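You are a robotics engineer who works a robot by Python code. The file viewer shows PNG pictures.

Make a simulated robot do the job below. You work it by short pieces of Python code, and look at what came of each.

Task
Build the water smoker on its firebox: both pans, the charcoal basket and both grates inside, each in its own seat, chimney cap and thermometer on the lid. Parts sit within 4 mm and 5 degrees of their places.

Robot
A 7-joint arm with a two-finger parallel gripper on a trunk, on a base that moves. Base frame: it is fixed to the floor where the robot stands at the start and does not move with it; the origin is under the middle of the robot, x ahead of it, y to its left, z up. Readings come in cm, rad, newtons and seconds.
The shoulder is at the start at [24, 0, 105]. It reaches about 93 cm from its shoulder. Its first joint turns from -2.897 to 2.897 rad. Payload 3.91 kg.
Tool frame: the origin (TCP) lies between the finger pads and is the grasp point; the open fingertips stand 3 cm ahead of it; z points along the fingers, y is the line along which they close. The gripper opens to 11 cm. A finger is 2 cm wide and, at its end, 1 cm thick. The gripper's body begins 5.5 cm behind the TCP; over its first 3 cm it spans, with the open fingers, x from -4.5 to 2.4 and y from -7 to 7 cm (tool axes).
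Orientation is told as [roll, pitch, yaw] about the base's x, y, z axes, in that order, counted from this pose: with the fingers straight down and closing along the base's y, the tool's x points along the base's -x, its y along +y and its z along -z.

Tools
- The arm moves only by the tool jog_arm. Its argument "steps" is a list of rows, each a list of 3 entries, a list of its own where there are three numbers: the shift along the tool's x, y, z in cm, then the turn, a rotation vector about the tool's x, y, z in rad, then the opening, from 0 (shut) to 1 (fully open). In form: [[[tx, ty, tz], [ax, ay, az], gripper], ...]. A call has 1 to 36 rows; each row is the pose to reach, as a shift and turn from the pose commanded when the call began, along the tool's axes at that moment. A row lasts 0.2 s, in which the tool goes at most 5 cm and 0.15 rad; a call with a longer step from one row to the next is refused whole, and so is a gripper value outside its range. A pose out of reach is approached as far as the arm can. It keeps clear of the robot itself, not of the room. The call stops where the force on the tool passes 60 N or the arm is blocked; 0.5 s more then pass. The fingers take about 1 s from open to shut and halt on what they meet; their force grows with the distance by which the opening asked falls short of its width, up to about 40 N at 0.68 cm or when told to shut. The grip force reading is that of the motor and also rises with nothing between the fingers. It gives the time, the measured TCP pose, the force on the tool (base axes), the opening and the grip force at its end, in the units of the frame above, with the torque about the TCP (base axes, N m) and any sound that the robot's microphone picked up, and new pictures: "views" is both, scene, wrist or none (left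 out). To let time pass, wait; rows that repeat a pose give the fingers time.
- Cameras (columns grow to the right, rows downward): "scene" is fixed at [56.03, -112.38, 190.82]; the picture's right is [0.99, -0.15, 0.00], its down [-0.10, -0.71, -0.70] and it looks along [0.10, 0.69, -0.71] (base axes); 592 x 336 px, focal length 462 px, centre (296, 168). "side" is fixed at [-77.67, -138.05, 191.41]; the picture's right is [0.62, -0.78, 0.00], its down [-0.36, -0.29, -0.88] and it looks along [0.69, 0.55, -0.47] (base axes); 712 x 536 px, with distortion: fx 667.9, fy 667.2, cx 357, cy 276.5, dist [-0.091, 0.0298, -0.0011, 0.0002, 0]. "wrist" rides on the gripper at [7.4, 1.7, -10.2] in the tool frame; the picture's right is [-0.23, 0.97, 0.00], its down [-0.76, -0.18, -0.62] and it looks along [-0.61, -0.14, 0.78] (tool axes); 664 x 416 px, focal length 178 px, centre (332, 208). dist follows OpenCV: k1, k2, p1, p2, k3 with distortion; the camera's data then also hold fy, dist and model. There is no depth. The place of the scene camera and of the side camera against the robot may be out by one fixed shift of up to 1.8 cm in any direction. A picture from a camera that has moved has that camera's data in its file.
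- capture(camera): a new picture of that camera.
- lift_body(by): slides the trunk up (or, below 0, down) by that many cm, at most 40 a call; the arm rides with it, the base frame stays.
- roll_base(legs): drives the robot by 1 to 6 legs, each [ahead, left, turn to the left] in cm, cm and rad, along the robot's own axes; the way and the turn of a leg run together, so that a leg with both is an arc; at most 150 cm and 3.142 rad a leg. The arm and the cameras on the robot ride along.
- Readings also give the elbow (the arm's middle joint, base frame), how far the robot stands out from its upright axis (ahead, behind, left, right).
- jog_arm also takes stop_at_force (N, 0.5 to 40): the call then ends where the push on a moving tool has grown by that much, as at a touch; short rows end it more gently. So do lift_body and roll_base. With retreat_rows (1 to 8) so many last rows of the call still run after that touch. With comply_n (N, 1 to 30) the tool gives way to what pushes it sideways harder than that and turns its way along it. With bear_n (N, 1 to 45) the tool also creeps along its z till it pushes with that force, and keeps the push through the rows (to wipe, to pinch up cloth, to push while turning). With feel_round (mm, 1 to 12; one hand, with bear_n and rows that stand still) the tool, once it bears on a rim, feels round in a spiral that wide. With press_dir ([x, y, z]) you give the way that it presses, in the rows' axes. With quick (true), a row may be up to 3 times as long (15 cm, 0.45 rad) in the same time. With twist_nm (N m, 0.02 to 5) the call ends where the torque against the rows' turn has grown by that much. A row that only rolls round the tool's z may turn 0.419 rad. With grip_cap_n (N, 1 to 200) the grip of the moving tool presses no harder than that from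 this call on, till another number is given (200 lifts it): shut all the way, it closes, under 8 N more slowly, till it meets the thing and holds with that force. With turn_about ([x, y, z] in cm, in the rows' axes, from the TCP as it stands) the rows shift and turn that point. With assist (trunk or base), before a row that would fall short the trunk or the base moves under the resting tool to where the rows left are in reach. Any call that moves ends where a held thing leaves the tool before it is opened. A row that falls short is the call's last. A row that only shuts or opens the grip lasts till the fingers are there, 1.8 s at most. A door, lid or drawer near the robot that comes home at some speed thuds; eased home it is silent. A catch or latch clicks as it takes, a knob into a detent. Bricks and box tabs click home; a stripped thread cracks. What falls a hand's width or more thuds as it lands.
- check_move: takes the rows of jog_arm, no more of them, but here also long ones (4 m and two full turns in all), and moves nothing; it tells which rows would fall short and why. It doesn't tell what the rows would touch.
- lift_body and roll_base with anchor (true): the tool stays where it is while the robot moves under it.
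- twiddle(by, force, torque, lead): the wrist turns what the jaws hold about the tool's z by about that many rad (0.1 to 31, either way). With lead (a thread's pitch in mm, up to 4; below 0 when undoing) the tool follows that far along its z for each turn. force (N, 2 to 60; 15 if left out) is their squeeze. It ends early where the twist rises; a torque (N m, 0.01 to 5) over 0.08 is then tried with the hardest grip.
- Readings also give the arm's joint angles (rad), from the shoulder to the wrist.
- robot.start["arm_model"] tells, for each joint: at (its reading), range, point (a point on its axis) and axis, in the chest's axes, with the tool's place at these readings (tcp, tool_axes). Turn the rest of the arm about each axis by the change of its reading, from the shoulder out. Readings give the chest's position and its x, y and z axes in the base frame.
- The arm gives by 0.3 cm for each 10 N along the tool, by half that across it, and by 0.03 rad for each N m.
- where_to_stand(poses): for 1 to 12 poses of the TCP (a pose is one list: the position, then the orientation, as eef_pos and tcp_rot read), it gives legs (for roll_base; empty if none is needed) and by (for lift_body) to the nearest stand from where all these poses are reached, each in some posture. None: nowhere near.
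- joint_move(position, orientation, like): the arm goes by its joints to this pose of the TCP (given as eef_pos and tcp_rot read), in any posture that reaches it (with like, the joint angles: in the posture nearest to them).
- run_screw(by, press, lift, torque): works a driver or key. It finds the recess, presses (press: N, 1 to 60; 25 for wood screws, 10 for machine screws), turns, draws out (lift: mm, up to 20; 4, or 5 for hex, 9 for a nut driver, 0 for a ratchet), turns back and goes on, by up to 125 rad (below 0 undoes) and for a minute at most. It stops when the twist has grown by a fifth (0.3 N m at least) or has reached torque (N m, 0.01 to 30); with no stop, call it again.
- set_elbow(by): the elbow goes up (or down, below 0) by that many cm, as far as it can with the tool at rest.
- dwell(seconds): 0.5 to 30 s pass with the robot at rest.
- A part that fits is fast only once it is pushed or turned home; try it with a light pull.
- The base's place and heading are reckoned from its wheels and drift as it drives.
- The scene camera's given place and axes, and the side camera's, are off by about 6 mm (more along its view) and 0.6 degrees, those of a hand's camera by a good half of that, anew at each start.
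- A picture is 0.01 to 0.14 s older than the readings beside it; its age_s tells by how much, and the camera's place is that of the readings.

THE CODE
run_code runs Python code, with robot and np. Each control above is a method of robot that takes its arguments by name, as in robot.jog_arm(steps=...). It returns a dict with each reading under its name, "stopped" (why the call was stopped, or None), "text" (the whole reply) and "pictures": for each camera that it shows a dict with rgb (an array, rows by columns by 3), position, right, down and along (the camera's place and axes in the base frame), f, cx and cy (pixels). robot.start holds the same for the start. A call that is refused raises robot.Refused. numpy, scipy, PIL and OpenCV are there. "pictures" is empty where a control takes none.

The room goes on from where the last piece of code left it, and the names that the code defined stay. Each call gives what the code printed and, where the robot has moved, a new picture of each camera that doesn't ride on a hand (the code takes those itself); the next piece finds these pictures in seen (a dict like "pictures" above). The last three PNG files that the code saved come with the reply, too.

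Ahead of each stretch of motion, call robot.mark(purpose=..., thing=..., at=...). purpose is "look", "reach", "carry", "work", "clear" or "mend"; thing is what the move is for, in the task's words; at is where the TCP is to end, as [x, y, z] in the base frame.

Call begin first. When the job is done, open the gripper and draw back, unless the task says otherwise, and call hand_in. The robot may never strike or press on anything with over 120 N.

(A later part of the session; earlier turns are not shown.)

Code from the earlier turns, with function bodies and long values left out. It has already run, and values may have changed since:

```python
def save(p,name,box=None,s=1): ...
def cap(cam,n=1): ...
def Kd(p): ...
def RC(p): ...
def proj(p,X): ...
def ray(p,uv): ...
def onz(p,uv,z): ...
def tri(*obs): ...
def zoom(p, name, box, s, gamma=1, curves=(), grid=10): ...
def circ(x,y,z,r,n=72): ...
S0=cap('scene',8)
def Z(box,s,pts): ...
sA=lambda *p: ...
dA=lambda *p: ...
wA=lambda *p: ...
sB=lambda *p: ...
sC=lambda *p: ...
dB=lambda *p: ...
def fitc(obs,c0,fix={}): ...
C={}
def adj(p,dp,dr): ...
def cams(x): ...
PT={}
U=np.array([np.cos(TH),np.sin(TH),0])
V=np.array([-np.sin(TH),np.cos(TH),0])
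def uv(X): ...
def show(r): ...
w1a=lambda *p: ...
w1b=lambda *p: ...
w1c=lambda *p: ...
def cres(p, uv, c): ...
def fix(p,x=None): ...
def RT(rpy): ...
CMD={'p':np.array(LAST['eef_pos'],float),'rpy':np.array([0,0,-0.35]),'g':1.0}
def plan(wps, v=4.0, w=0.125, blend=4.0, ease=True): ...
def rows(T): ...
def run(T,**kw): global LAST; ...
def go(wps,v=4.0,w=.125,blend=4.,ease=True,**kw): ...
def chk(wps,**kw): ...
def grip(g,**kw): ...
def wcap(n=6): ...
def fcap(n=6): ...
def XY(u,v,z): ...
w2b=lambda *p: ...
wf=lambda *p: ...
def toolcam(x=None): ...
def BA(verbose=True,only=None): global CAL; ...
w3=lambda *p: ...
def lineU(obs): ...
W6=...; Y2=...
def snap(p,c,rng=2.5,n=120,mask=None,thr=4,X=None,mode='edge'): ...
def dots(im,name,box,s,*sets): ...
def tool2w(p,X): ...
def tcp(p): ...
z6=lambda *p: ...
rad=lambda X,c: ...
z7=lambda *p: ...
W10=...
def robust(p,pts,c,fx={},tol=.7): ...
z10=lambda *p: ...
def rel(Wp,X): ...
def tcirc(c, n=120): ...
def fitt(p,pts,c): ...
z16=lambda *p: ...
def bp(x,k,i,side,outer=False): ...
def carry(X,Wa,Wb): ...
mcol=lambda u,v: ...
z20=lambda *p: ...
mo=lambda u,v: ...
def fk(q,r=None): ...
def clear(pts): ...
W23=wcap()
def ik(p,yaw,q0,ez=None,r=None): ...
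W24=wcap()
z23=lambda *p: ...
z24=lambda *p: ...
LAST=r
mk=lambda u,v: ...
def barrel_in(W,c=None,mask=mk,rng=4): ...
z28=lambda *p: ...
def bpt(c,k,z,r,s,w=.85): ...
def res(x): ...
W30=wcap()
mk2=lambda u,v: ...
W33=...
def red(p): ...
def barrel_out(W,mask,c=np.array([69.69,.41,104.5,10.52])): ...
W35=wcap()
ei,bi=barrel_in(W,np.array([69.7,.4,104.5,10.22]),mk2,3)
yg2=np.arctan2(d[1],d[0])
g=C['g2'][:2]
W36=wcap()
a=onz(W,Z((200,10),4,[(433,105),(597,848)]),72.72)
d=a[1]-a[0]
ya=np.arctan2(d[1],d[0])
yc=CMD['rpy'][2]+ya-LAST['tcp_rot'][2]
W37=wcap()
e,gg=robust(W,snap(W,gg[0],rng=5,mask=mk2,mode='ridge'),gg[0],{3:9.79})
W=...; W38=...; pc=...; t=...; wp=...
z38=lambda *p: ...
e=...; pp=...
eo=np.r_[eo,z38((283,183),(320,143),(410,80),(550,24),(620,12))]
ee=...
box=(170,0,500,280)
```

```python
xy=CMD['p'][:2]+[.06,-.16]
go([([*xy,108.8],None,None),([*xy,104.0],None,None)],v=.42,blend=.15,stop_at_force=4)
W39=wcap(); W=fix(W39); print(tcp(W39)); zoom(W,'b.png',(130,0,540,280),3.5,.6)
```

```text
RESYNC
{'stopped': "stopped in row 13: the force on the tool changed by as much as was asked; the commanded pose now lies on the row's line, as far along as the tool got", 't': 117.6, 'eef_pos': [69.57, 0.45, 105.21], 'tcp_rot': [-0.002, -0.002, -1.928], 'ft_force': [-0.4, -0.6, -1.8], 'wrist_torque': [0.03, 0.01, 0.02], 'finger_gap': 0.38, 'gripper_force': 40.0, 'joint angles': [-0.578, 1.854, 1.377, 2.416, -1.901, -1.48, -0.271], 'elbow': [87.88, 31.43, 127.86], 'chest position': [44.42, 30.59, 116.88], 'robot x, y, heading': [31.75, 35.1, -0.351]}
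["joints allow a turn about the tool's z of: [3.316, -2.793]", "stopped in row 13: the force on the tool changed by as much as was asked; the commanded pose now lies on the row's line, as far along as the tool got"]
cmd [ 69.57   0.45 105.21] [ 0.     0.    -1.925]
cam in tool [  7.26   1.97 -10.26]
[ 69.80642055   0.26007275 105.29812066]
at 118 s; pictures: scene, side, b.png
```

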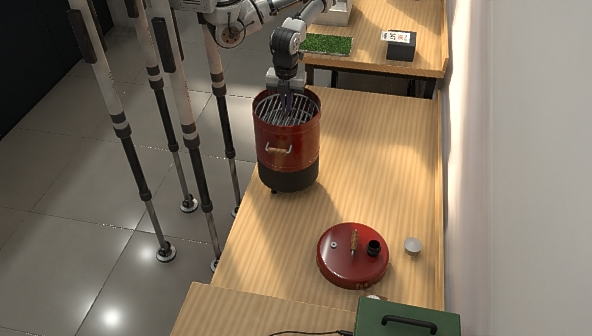

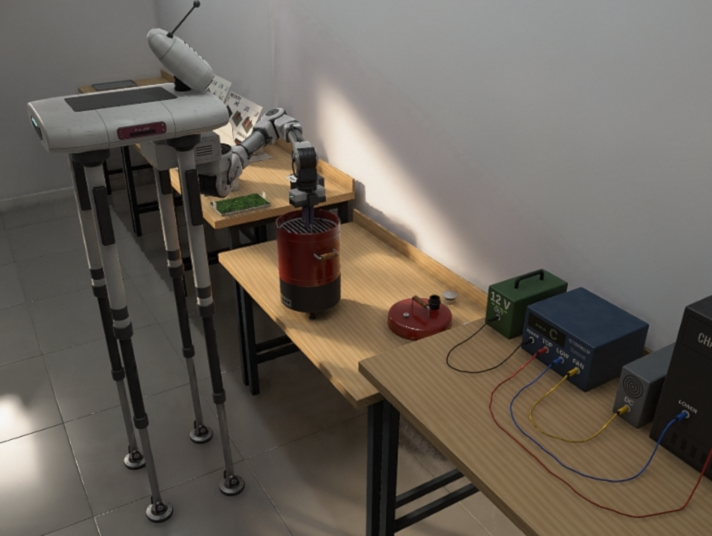

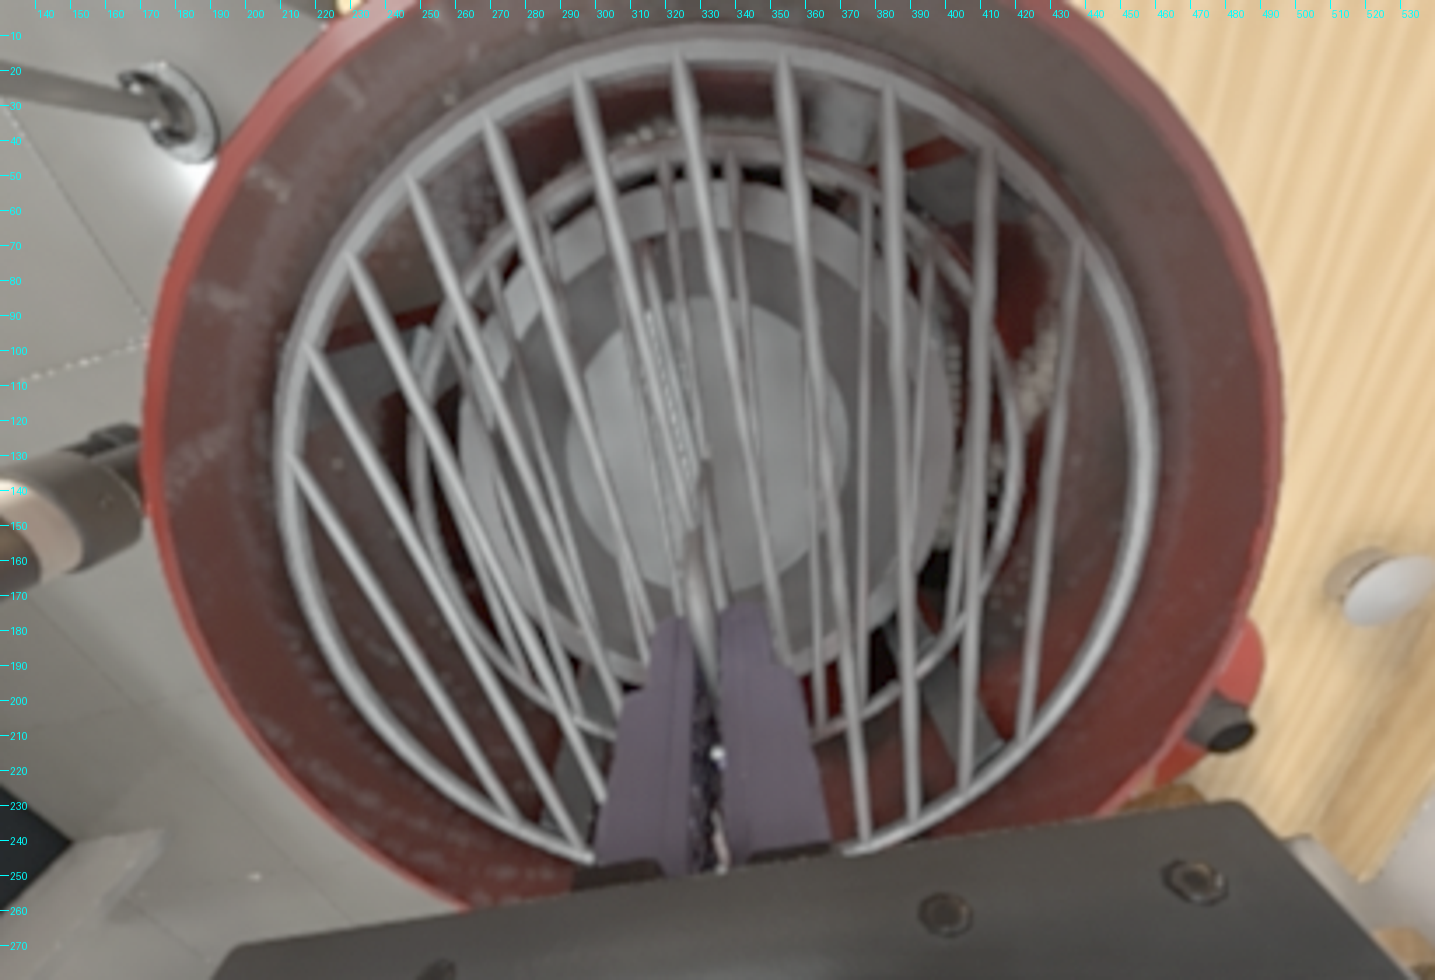

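```python
robot.mark(purpose='clear',thing='upper grate',at=[69.6,.45,113.])
run(np.array([np.r_[CMD['p']-[0,0,.15],CMD['rpy'],0],np.r_[CMD['p']-[0,0,.15],CMD['rpy'],.3]]))
go([([*CMD['p'][:2],113],None,.36)],v=4)
W40=wcap(); W=fix(W40)
ee=snap(W,[69.75,.35,104.5,10.53],rng=4,n=240,mask=lambda u,v:(u>350 and v<130) or (u<280 and 140<v<205) or (318<u<352 and v>200),mode='up'); ee,bo=robust(W,ee,[69.7,.2,104.5,10.53],{2:104.5}); print('barrel',bo)
e=snap(W,[69.75,.3,101.5,10.04],rng=2.5,n=240,mask=lambda u,v:v>60 and not(280<u<380 and v>160),mode='down'); e,pp=robust(W,e,[69.75,.3,101.5,10.04],{3:10.04},tol=.4); print('g2',pp,fitt(W,e,pp[0]))
box=(200,0,470,240); dots(zoom(W,'a.png',box,4.5,.7),'a.png',box,4.5,e,ee)
G2=pp[0];BAR=bo[0]; print(uv(fk(LAST['joint angles'])[0][1]))
```

```text
{'stopped': None, 't': 118.4, 'eef_pos': [69.59, 0.43, 105.2], 'tcp_rot': [-0.002, -0.005, -1.919], 'ft_force': [-0.3, 0.3, -0.5], 'wrist_torque': [-0.01, -0.06, 0.0], 'finger_gap': 3.32, 'gripper_force': 0.0, 'joint angles': [-0.579, 1.854, 1.379, 2.414, -1.901, -1.478, -0.279], 'elbow': [87.88, 31.43, 127.86], 'chest position': [44.43, 30.58, 116.89], 'robot x, y, heading': [31.75, 35.1, -0.351]}
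["joints allow a turn about the tool's z of: [3.316, -2.793]"]
cmd [ 69.57   0.45 105.06] [ 0.     0.    -1.925]
{'stopped': None, 't': 119.7, 'eef_pos': [69.68, 0.37, 113.17], 'tcp_rot': [-0.003, 0.004, -1.922], 'ft_force': [-1.0, 0.0, -0.2], 'wrist_torque': [-0.05, 0.0, 0.03], 'finger_gap': 3.9, 'gripper_force': 0.1, 'joint angles': [-0.592, 1.925, 1.171, 2.316, -2.101, -1.606, -0.236], 'elbow': [86.89, 31.96, 130.81], 'chest position': [44.43, 30.58, 116.89], 'robot x, y, heading': [31.75, 35.1, -0.351]}
["joints allow a turn about the tool's z of: [3.316, -2.793]"]
cmd [ 69.57   0.45 113.  ] [ 0.     0.    -1.925]
cam in tool [  7.2    1.88 -10.11]
barrel (array([ 69.8 ,   0.28, 104.5 ,  10.43]), 0.23)
g2 (array([6.9760e+01, 3.0000e-02, 1.0123e+02, 1.0040e+01]), 0.14) (array([ 6.97350e+01,  9.20000e-02,  1.01234e+02, -8.00000e-03,
       -7.00000e-03]), 0.13)
[-24.8  20.  116.9]
at 120 s; pictures: scene, side, a.png
```

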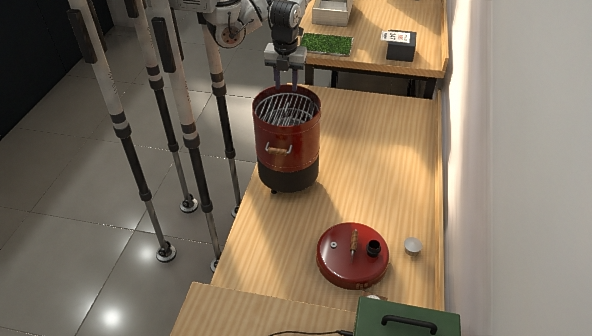

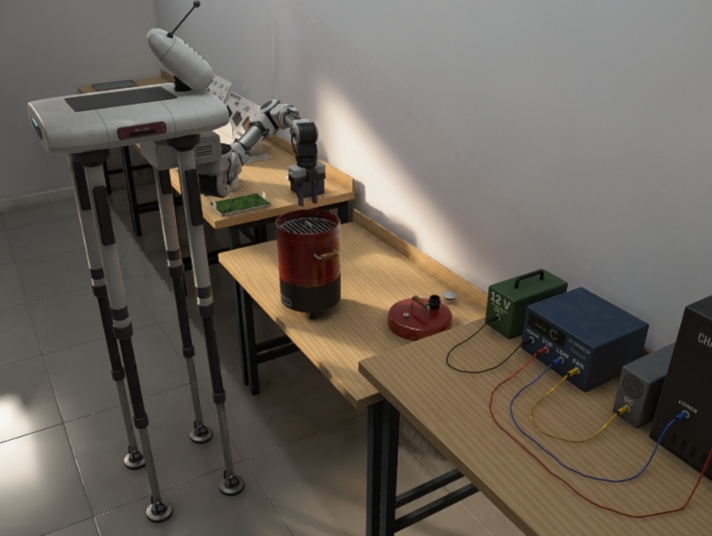

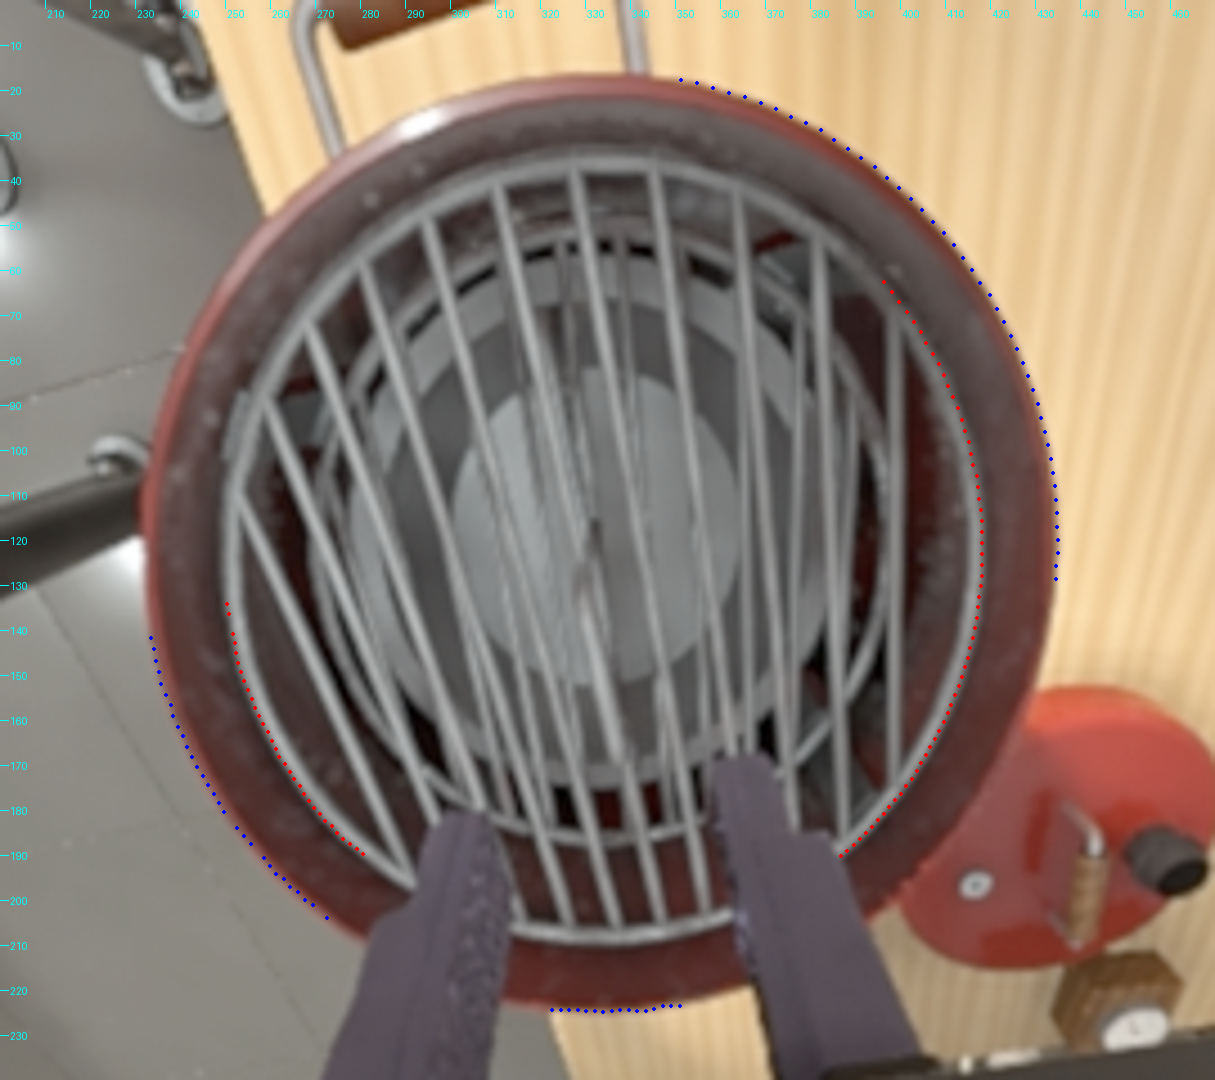

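```python
lb24=z24((450,5),(340,115),(215,255),(120,400),(60,545),(38,680),(55,775),(100,850))
lb23=z23((500,12),(340,120),(215,245),(125,385),(78,520),(72,620)); lb10=wf((958,10),(980,70),(1020,120),(1080,147))
print('lid bottom',fitc([(fix(W24),lb24),(fix(W23),lb23),(fix(W10),lb10),(fix(S0),sC((600,530),(660,600),(740,648),(840,665),(940,645),(1020,585),(1065,505)))],[84.1,-35.7,73.5,10.5]))
for n,a,b in [('post0',(548,312),(785,291)),('post1',(455,663),(575,764)),('wood0',(660,360),(1010,362)),('wood1',(565,660),(770,780)),('blkA',(715,865),(858,1003)),('blkB',(508,880),(600,1022)),('blkC',(615,822),(708,936)),('blkD',(381,985),(382,1124))]:
    X,e=tri((fix(W23),z23(a)[0]),(fix(W24),z24(b)[0])); print(n,X.round(2),uv(X),e)
print('mid port/chim',(PT['port']+PT['chim'])/2)
print('chim top',fitc([(fix(W23),z23((783,495),(800,450),(850,400),(910,368),(945,395),(930,450),(880,505),(815,530))),(fix(W24),z24((1130,575),(1150,520),(1200,465),(1280,410),(1160,607),(1230,594),(1280,568)))],[89.6,-37.6,80.7,1.6]))
print('chim collar',fitc([(fix(W23),z23((703,495),(720,450),(770,395),(830,355),(870,350))),(fix(W24),z24((975,580),(1000,520),(1080,440),(1170,378),(1260,343)))],[89.6,-37.6,79.2,2],fix={0:89.62,1:-37.6}))
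print('port',fitc([(fix(W24),z24((351,658),(368,615),(405,588),(435,582),(456,607),(440,648),(405,678),(372,684)))],[78.6,-33.8,77.8,1],fix={2:77.79}),fitc([(fix(W24),z24((386,640),(394,624),(410,618),(418,628),(409,645),(393,650)))],[78.6,-33.8,77.8,.3],fix={2:77.79}))
print('dial',fitc([(fix(W24),z24((596,1168),(625,1122),(700,1082),(765,1072),(801,1102),(770,1158),(700,1193),(635,1200))),(fix(W23),z23((522,1000),(545,955),(600,920),(645,913),(673,945),(650,995),(600,1026),(555,1031)))],[84.9,-54,78.3,2]))
print('cap',C['cap'],fitc([(fix(W6),Z((400,0),4,[(559,765),(572,735),(605,714),(640,708),(570,782)])),(fix(W23),z23((1082,125),(1090,65),(1115,10),(1092,147)))],[102.6,-36.1,72.5,2],fix={2:72.5}))
robot.mark(purpose='reach',thing='lid',at=[84.1,-35.7,81.6])
r=robot.roll_base(legs=[[1.2,-54,0]]); show(r); LAST=r; ST=2
CMD['p']=np.array(r['eef_pos']); CMD['rpy'][2]+=r['robot x, y, heading'][2]+.351
W41=wcap(); zoom(fix(W41),'a.png',(0,0,664,330),2.2,.8,grid=50,curves=[circ(84.1,-35.7,73.5,10.5),circ(*PT['thermo'],2,16),circ(*PT['port'],1,12)])
```

```text
lid bottom (array([ 84.04, -35.82,  72.53,  10.85]), 0.9)
post0 [ 85.29 -31.43  77.12] [ 25.1 -24.   77.1] [array([-0.1,  0.2]), array([ 0.1, -0.3])]
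post1 [ 82.03 -39.4   77.59] [ 24.8 -32.6  77.6] [array([-0.1,  0.1]), array([ 0.1, -0.1])]
wood0 [ 85.15 -32.58  80.92] [ 25.3 -25.1  80.9] [array([-0.2,  0.3]), array([ 0.3, -0.4])]
wood1 [ 82.81 -38.99  81.  ] [ 25.4 -32.   81. ] [array([-0.3,  0.3]), array([ 0.4, -0.4])]
blkA [ 89.53 -52.51  76.92] [ 36.4 -42.3  76.9] [array([-0.1,  0.1]), array([ 0., -0.])]
blkB [ 82.89 -48.48  77.57] [ 28.7 -40.8  77.6] [array([ 0.2, -0.2]), array([-0.3,  0.2])]
blkC [ 88.83 -51.66  73.42] [ 35.4 -41.8  73.4] [array([ 0., -0.]), array([-0.1,  0.1])]
blkD [ 80.11 -54.72  73.3 ] [ 28.3 -47.7  73.3] [array([-0.4,  0.3]), array([ 0.4, -0.3])]
mid port/chim [ 84.09948719 -35.7108336   79.23536258]
chim top (array([ 89.45, -37.62,  80.88,   1.69]), 0.49)
chim collar (array([ 89.62, -37.6 ,  78.95,   2.01]), 1.21)
port (array([ 78.64, -33.85,  77.79,   1.  ]), 0.19) (array([ 78.63, -33.83,  77.79,   0.32]), 0.16)
dial (array([ 84.73, -53.71,  78.56,   2.46]), 0.61)
cap [102.71494482 -36.00422925  75.4471123    2.73752467] (array([102.67, -35.93,  72.5 ,   2.12]), 0.91)
{'stopped': None, 't': 124.6, 'eef_pos': [53.22, -49.55, 113.18], 'tcp_rot': [-0.004, 0.004, -1.911], 'ft_force': [-0.1, -0.1, -0.4], 'wrist_torque': [0.03, 0.04, 0.02], 'finger_gap': 3.9, 'gripper_force': 0.1, 'joint angles': [-0.592, 1.925, 1.171, 2.316, -2.101, -1.606, -0.236], 'elbow': [70.23, -17.75, 130.67], 'chest position': [27.71, -19.63, 117.02], 'robot x, y, heading': [14.61, -14.9, -0.343]}
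cam in tool [  7.24   1.75 -10.18]
at 125 s; pictures: scene, side, a.png
```

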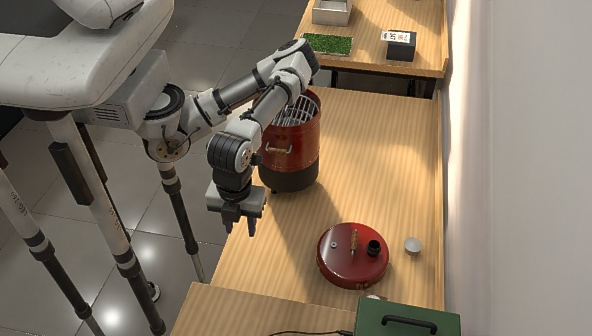

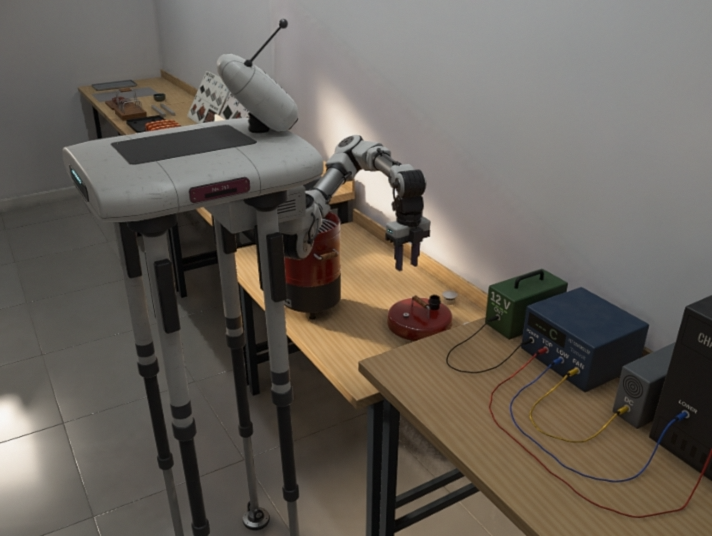

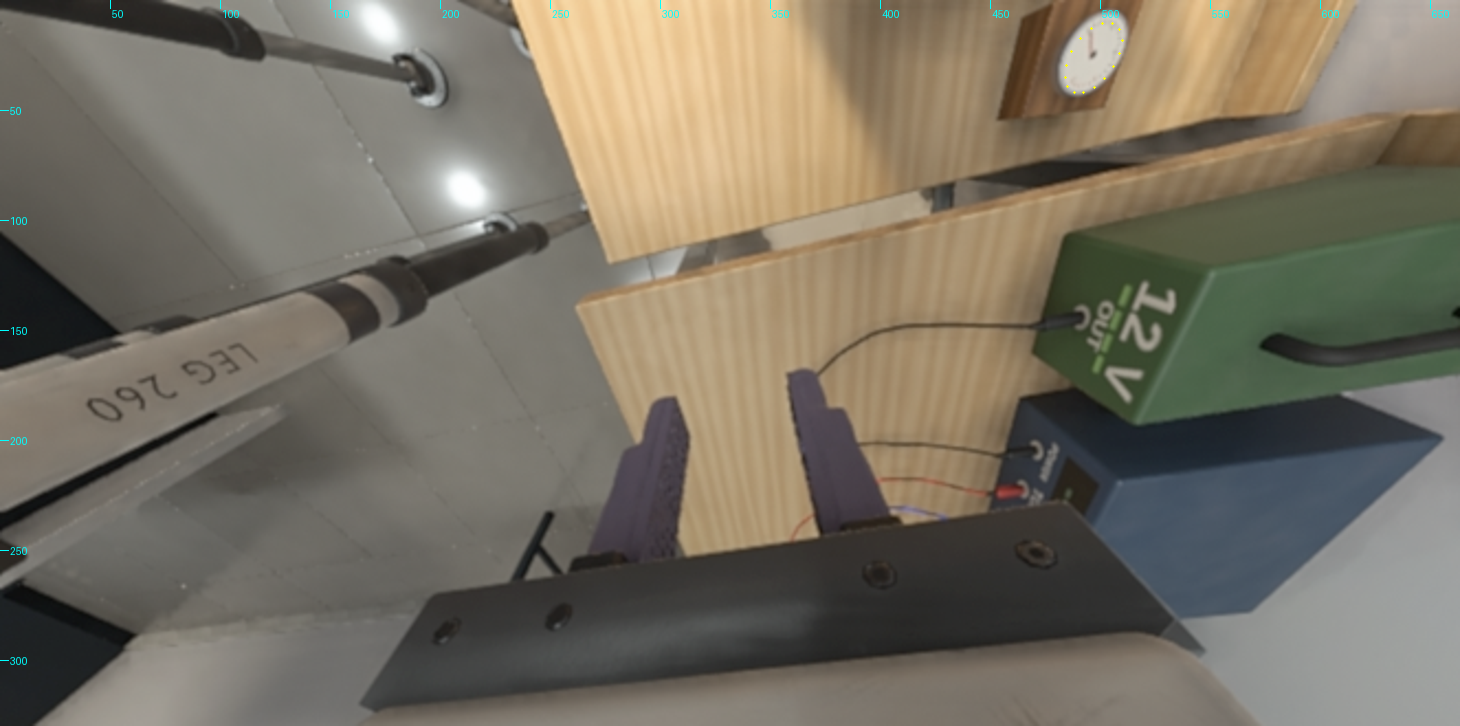

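```python
CMD['rpy'][2]=-1.914
LC=np.array([84.06,-35.76,0])
go([(LC-2*U-2*V+[0,0,104],Y2,None),(LC+[0,0,95],Y2,None)],blend=7)
P=fk(LAST['joint angles'])[0]; print(uv(P[[1,3,5]]),clear(P))
q2,_=ik(LC+[0,0,81.5],Y2,LAST['joint angles']); P=fk(q2)[0]; print(P[3],clear(P))
W42=wcap(); W=fix(W42); print(tcp(W42))
zoom(W,'a.png',(0,0,664,330),2.2,.8,grid=50,curves=[circ(*LC[:2],72.5,10.85),circ(*PT['thermo'],2,16),circ(*PT['port'],1,12),circ(*C['cap'],16)])
zoom(W,'b.png',(245,30,420,210),6,.8)
```

```text
{'stopped': None, 't': 127.5, 'eef_pos': [84.07, -35.65, 95.05], 'tcp_rot': [-0.003, 0.002, -1.923], 'ft_force': [0.7, 0.3, -0.3], 'wrist_torque': [0.0, 0.03, -0.01], 'finger_gap': 3.9, 'gripper_force': 0.0, 'joint angles': [-1.007, 1.531, 1.576, 1.864, -1.531, -1.58, 0.724], 'elbow': [67.62, -3.58, 115.52], 'chest position': [27.73, -19.62, 117.01], 'robot x, y, heading': [14.61, -14.91, -0.343]}
["joints allow a turn about the tool's z of: [2.269, -3.84]"]
cmd [ 84.06 -35.76  95.  ] [ 0.     0.    -1.925]
[[-23.  -32.8 117. ]
 [ -1.2  -4.  115.6]
 [ 25.4 -28.5 115.7]] (np.float64(10.9), array([ 70.9,  -2.2, 115.4]))
[ 67.15856461  -4.50109125 108.79796785] (np.float64(2.2), array([ 73.1,  -9.8, 106.7]))
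cam in tool [  7.05   1.78 -10.2 ]
[ 84.05255789 -35.97904228  95.0803861 ]
at 128 s; pictures: scene, side, a.png, b.png
```

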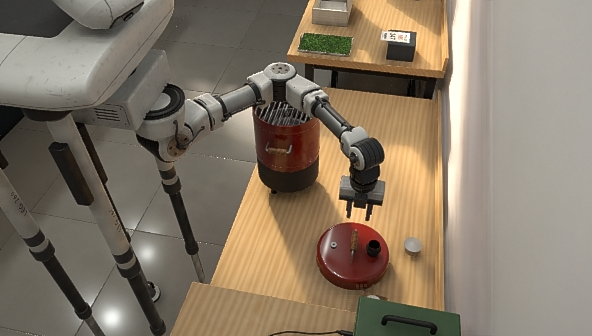

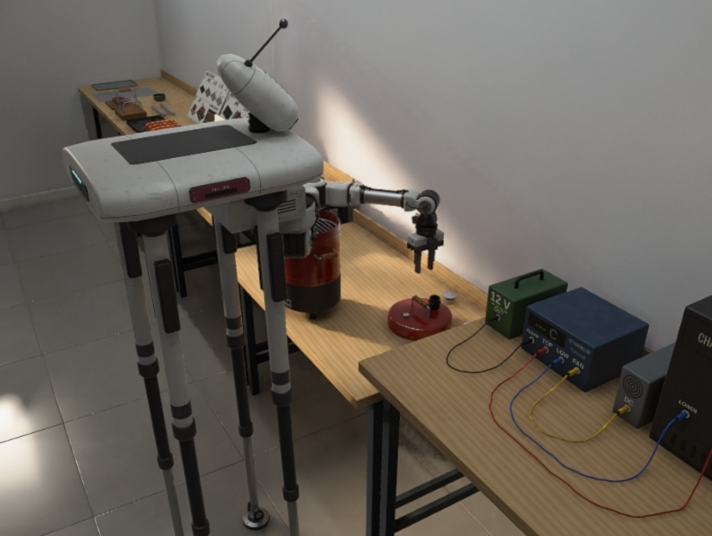

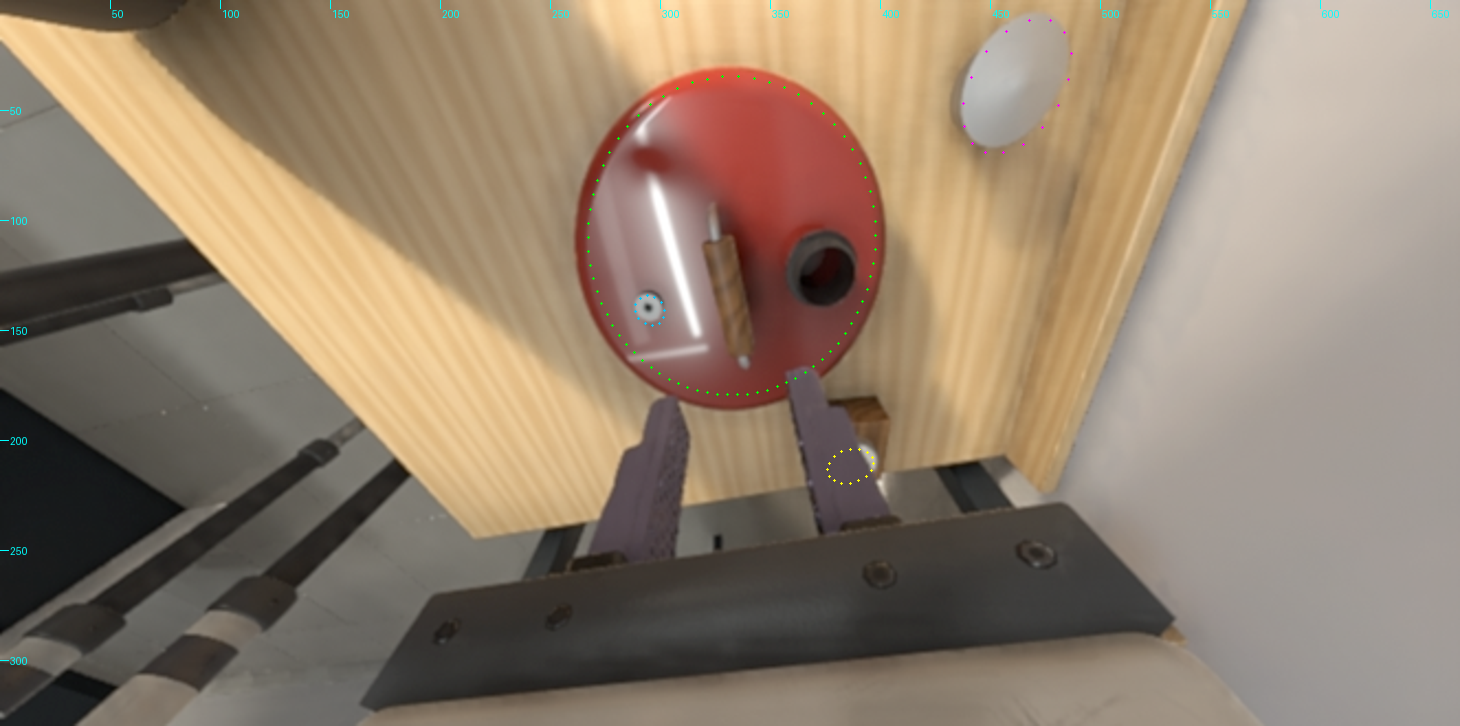

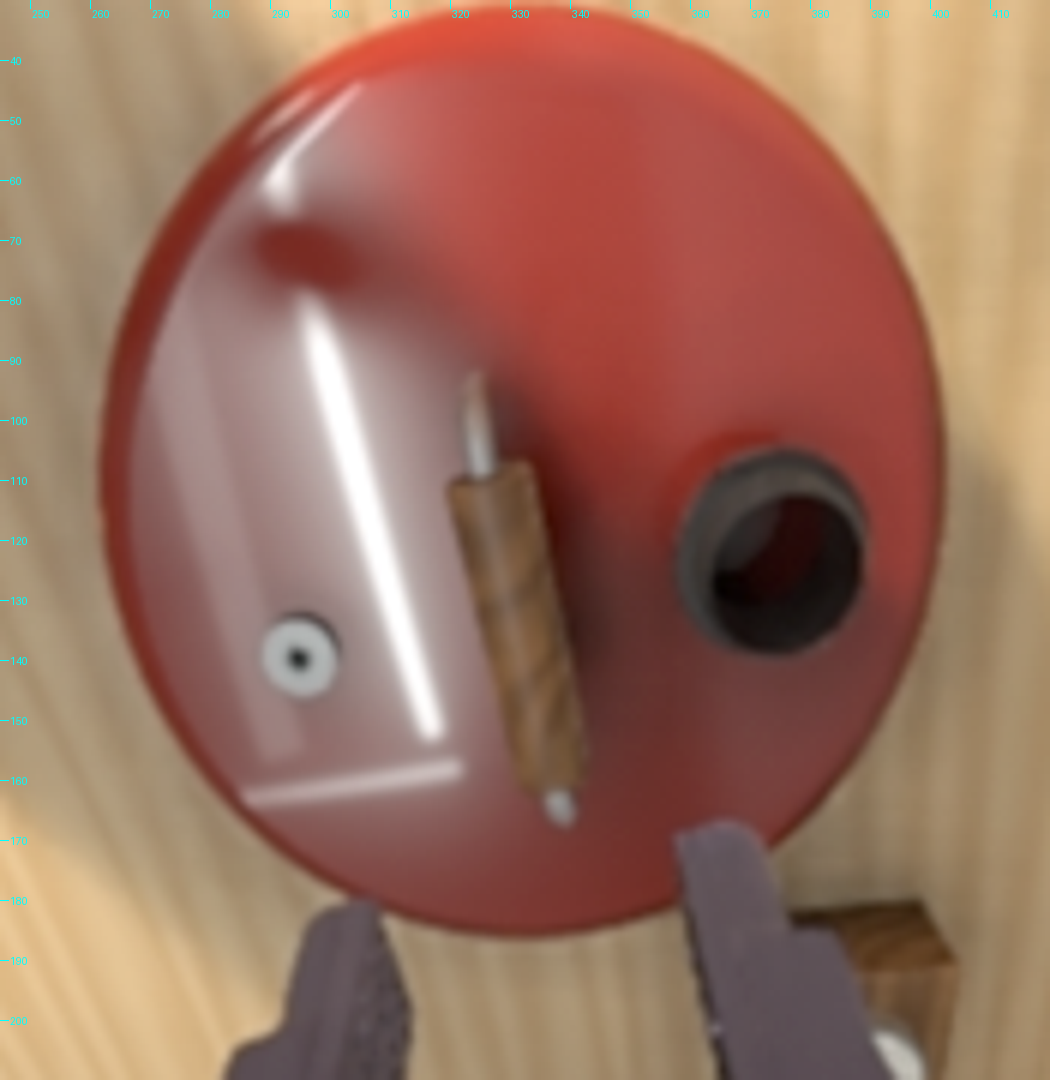

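```python
z42=lambda *p:Z((245,30),6,p)
def lidfit(W,c,mask,rng=3,fx={3:10.85}):
    R_=red(W)
    for rg in(rng,1.5):
        e,f_=robust(W,snap(R_,c,rng=rg,n=200,mask=mask,mode='down'),c,fx); c=f_[0]
    return e,f_
e,ll=robust(W,snap(W,[*LC[:2],75.5,10.85],rng=4,mask=lambda u,v:v<163 or 312<u<354,mode='up'),[*LC[:2],75.5,10.85],{3:10.85}); print('lid',ll)
po=onz(W,z42((299,658)),77.79)[0]; ch=fitc([(W,z42((712,580),(735,520),(795,493),(845,520),(862,575),(835,632),(780,655),(730,635)))],[89.6,-37.6,80.7,1.6],fix={2:80.75})
hh=onz(W,z42((481,472),(559,795)),81.05)
print('port',po,'chim',ch,'mid',(po[:2]+ch[0][:2])/2,'handle',hh,np.arctan2(*(hh[1]-hh[0])[1::-1]),np.arctan2(*(ch[0][:2]-po[:2])[::-1]))
e2,cc=robust(W,snap(W,C['cap'],rng=4,n=48,mode='warm'),C['cap'],{2:75.45}); print('cap',cc)
r=robot.set_elbow(by=17); LAST=r; show(r)
g=np.r_[(ll[0][:2]+(po[:2]+ch[0][:2])/2)/2,81.0]; t=rel(W42,g); print(g)
go([([*t[:2],87],None,.36)],v=3.5)
q2,_=ik(g,Y2,LAST['joint angles']); cl=clear(fk(q2)[0]); print(cl)
W43=wcap(); print(tcp(W43)); zoom(fix(W43),'a.png',(200,0,470,260),4,.8,curves=[circ(*ll[0])])
```

```text
lid (array([ 84.03, -35.66,  75.31,  10.85]), 0.16)
port [ 78.67533127 -33.5800431   77.79      ] chim (array([ 89.55, -37.53,  80.75,   1.61]), 0.34) mid [ 84.11266564 -35.55502155] handle [[ 85.23347331 -32.27706824  81.05      ]
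 [ 82.93618695 -38.96256267  81.05      ]] -1.9017783794405072 -0.3484080690394656
cap (array([102.66, -35.67,  75.45,   2.71]), 0.17)
{'stopped': None, 't': 129.0, 'eef_pos': [84.04, -35.7, 95.09], 'tcp_rot': [-0.002, 0.004, -1.923], 'ft_force': [-0.3, 0.2, -0.3], 'wrist_torque': [0.01, -0.02, -0.02], 'finger_gap': 3.9, 'gripper_force': 0.1, 'joint angles': [-0.887, 2.056, 2.014, 1.866, -1.967, -1.051, 0.82], 'elbow': [66.73, -8.98, 132.3], 'chest position': [27.71, -19.63, 117.02], 'robot x, y, heading': [14.6, -14.91, -0.343]}
[ 84.07133282 -35.60751078  81.        ]
{'stopped': None, 't': 130.4, 'eef_pos': [83.91, -35.33, 87.11], 'tcp_rot': [-0.002, 0.002, -1.923], 'ft_force': [-0.5, 0.1, -0.1], 'wrist_torque': [0.02, 0.0, -0.02], 'finger_gap': 3.9, 'gripper_force': 0.1, 'joint angles': [-0.885, 1.845, 2.049, 1.84, -1.735, -1.049, 0.738], 'elbow': [68.61, -7.47, 124.98], 'chest position': [27.72, -19.62, 117.02], 'robot x, y, heading': [14.61, -14.91, -0.343]}
["joints allow a turn about the tool's z of: [2.269, -3.84]"]
cmd [ 84.08 -35.39  87.  ] [ 0.     0.    -1.925]
(np.float64(13.0), array([ 76.4, -16. , 115.4]))
cam in tool [  7.3    1.82 -10.24]
[ 84.02210081 -35.43254593  87.17868068]
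at 130 s; pictures: scene, side, a.png
```

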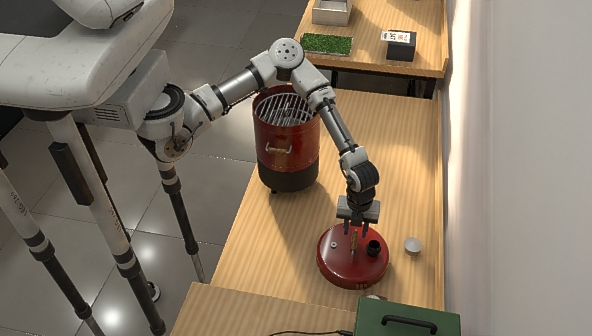

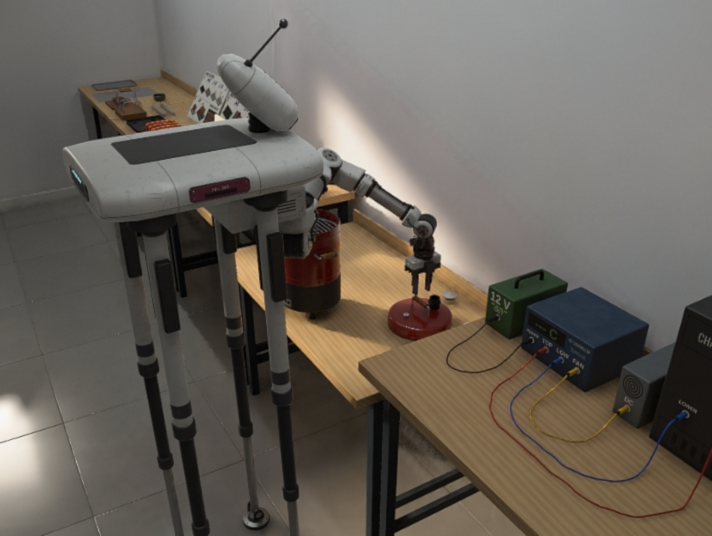

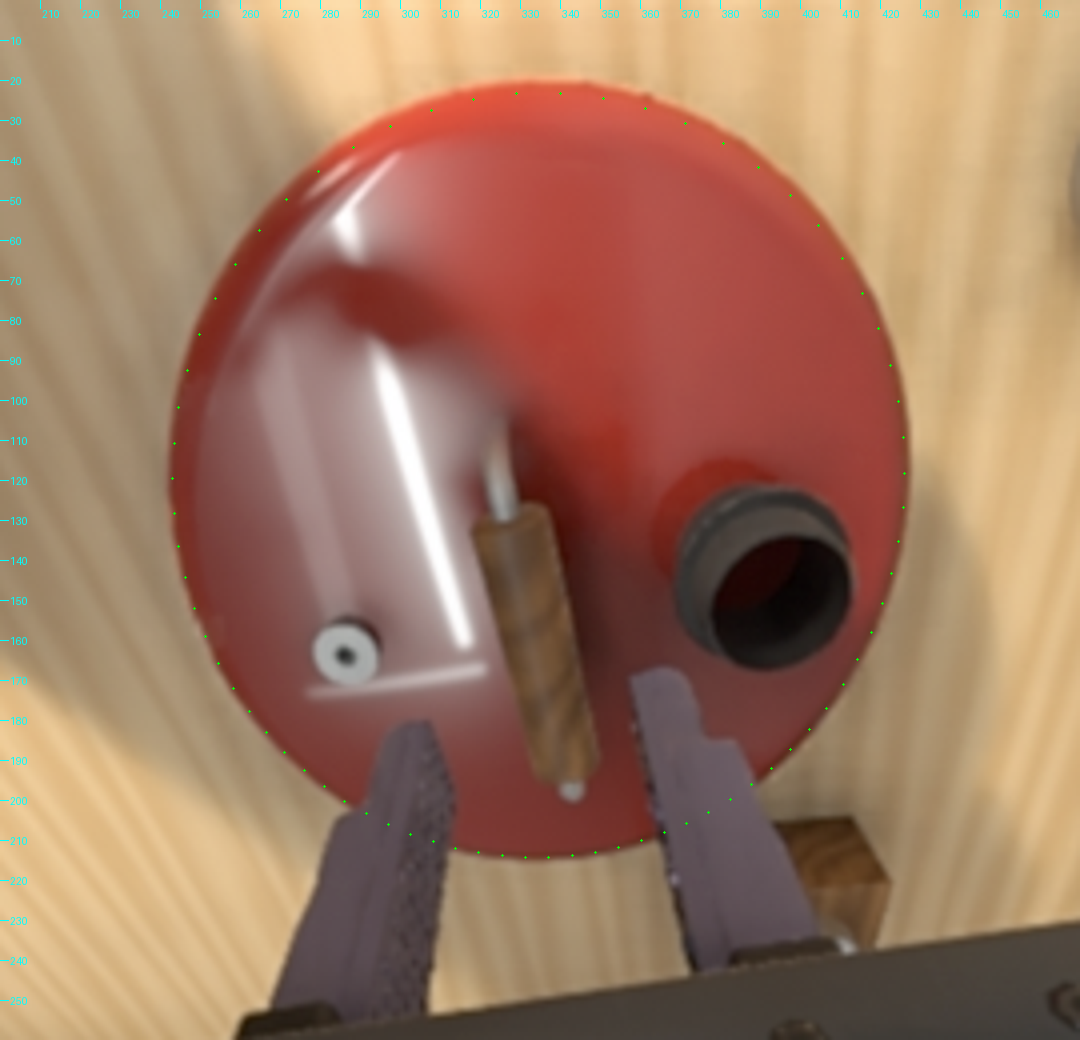

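```python
W=fix(W43)
e,ll=robust(W,snap(W,ll[0],rng=4,mask=lambda u,v:v<190 or 318<u<360,mode='up'),ll[0],{3:10.85}); print('lid',ll)
t=rel(W43,[*ll[0][:2],80.9])
go([([*t[:2],85],None,.32),(t,None,.3)],v=2,blend=1)
W44=wcap(); W=fix(W44); print(tcp(W44),clear(fk(LAST['joint angles'])[0]))
mk3=lambda u,v:v<225 and not(272<u<395 and v>160)
e,ll=robust(W,snap(W,ll[0],rng=4,mask=mk3,mode='up'),ll[0],{3:10.85}); print('lid',ll,len(e))
zoom(W,'a.png',(180,0,490,270),3.5,.8,curves=[circ(*ll[0])])
if ll[1]<.5 and len(e)>40 and np.linalg.norm(ll[0][:2]-tcp(W44)[:2])<.4 and abs(LAST['ft_force'][2])<3:
    grip(0); W45=wcap()
    if 1<LAST['finger_gap']<2.2:
        p0=CMD['p'].copy()
        robot.mark(purpose='carry',thing='lid',at=[69.8,.5,112.2])
        wp=[([*p0[:2],98],None,None),(XY(23,-16,116.5),None,None),(XY(16,-1,116.5),None,None)]
        chk(wp+[([69.8,.5,116],None,None),([69.8,.5,111],None,None)])
        go(wp,v=3.4,blend=[9,7])
        W46=wcap(); W=fix(W46); print(tcp(W46))
        zoom(W,'b.png',(100,0,490,270),3.5,.8,curves=[carry(circ(*ll[0]),W44,W46),circ(69.8,.5,104.5,10.52)])
```

```text
lid (array([ 84.12, -35.56,  75.59,  10.85]), 0.26)
{'stopped': None, 't': 132.0, 'eef_pos': [83.94, -35.38, 81.11], 'tcp_rot': [-0.005, 0.002, -1.923], 'ft_force': [0.5, -0.1, 0.7], 'wrist_torque': [-0.04, -0.01, 0.0], 'finger_gap': 3.27, 'gripper_force': 0.1, 'joint angles': [-0.833, 1.749, 2.15, 1.775, -1.651, -0.976, 0.716], 'elbow': [69.95, -8.65, 121.63], 'chest position': [27.72, -19.61, 117.02], 'robot x, y, heading': [14.6, -14.91, -0.343]}
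["joints allow a turn about the tool's z of: [2.269, -3.84]"]
cmd [ 84.18 -35.52  80.72] [ 0.     0.    -1.925]
cam in tool [  7.23   1.79 -10.04]
[ 83.99347687 -35.5420368   80.98382742] (np.float64(13.1), array([ 76.3, -15.9, 115.7]))
lid (array([ 84.01, -35.61,  75.79,  10.85]), 0.25) 74
{'stopped': None, 't': 132.8, 'eef_pos': [83.95, -35.38, 81.09], 'tcp_rot': [-0.005, 0.002, -1.921], 'ft_force': [0.2, 0.0, -0.9], 'wrist_torque': [-0.02, 0.01, 0.04], 'finger_gap': 1.76, 'gripper_force': 39.7, 'joint angles': [-0.833, 1.749, 2.15, 1.775, -1.651, -0.976, 0.716], 'elbow': [69.95, -8.65, 121.63], 'chest position': [27.72, -19.62, 117.02], 'robot x, y, heading': [14.61, -14.91, -0.343]}
['mean force: [0.1, 0.13, 0.05]', "joints allow a turn about the tool's z of: [2.269, -3.84]"]
cmd [ 84.18 -35.52  80.72] [ 0.     0.    -1.925]
cam in tool [  7.22   1.8  -10.04]
21 every row is in reach
{'stopped': None, 't': 137.1, 'eef_pos': [84.73, -6.74, 116.81], 'tcp_rot': [-0.004, 0.002, -1.922], 'ft_force': [-0.1, 1.0, -6.3], 'wrist_torque': [0.03, 0.06, -0.01], 'finger_gap': 1.75, 'gripper_force': 39.9, 'joint angles': [-1.548, 1.902, 1.347, 1.641, -1.923, -1.763, 1.417], 'elbow': [52.47, 7.09, 129.48], 'chest position': [27.78, -19.67, 116.96], 'robot x, y, heading': [14.6, -14.91, -0.343]}
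["joints allow a turn about the tool's z of: [1.571, -0.524]"]
cmd [ 84.76  -6.69 116.5 ] [ 0.     0.    -1.925]
cam in tool [  7.37   1.8  -10.05]
[ 84.84931419  -6.76968307 116.69210168]
at 137 s; pictures: scene, side, a.png, b.png
```

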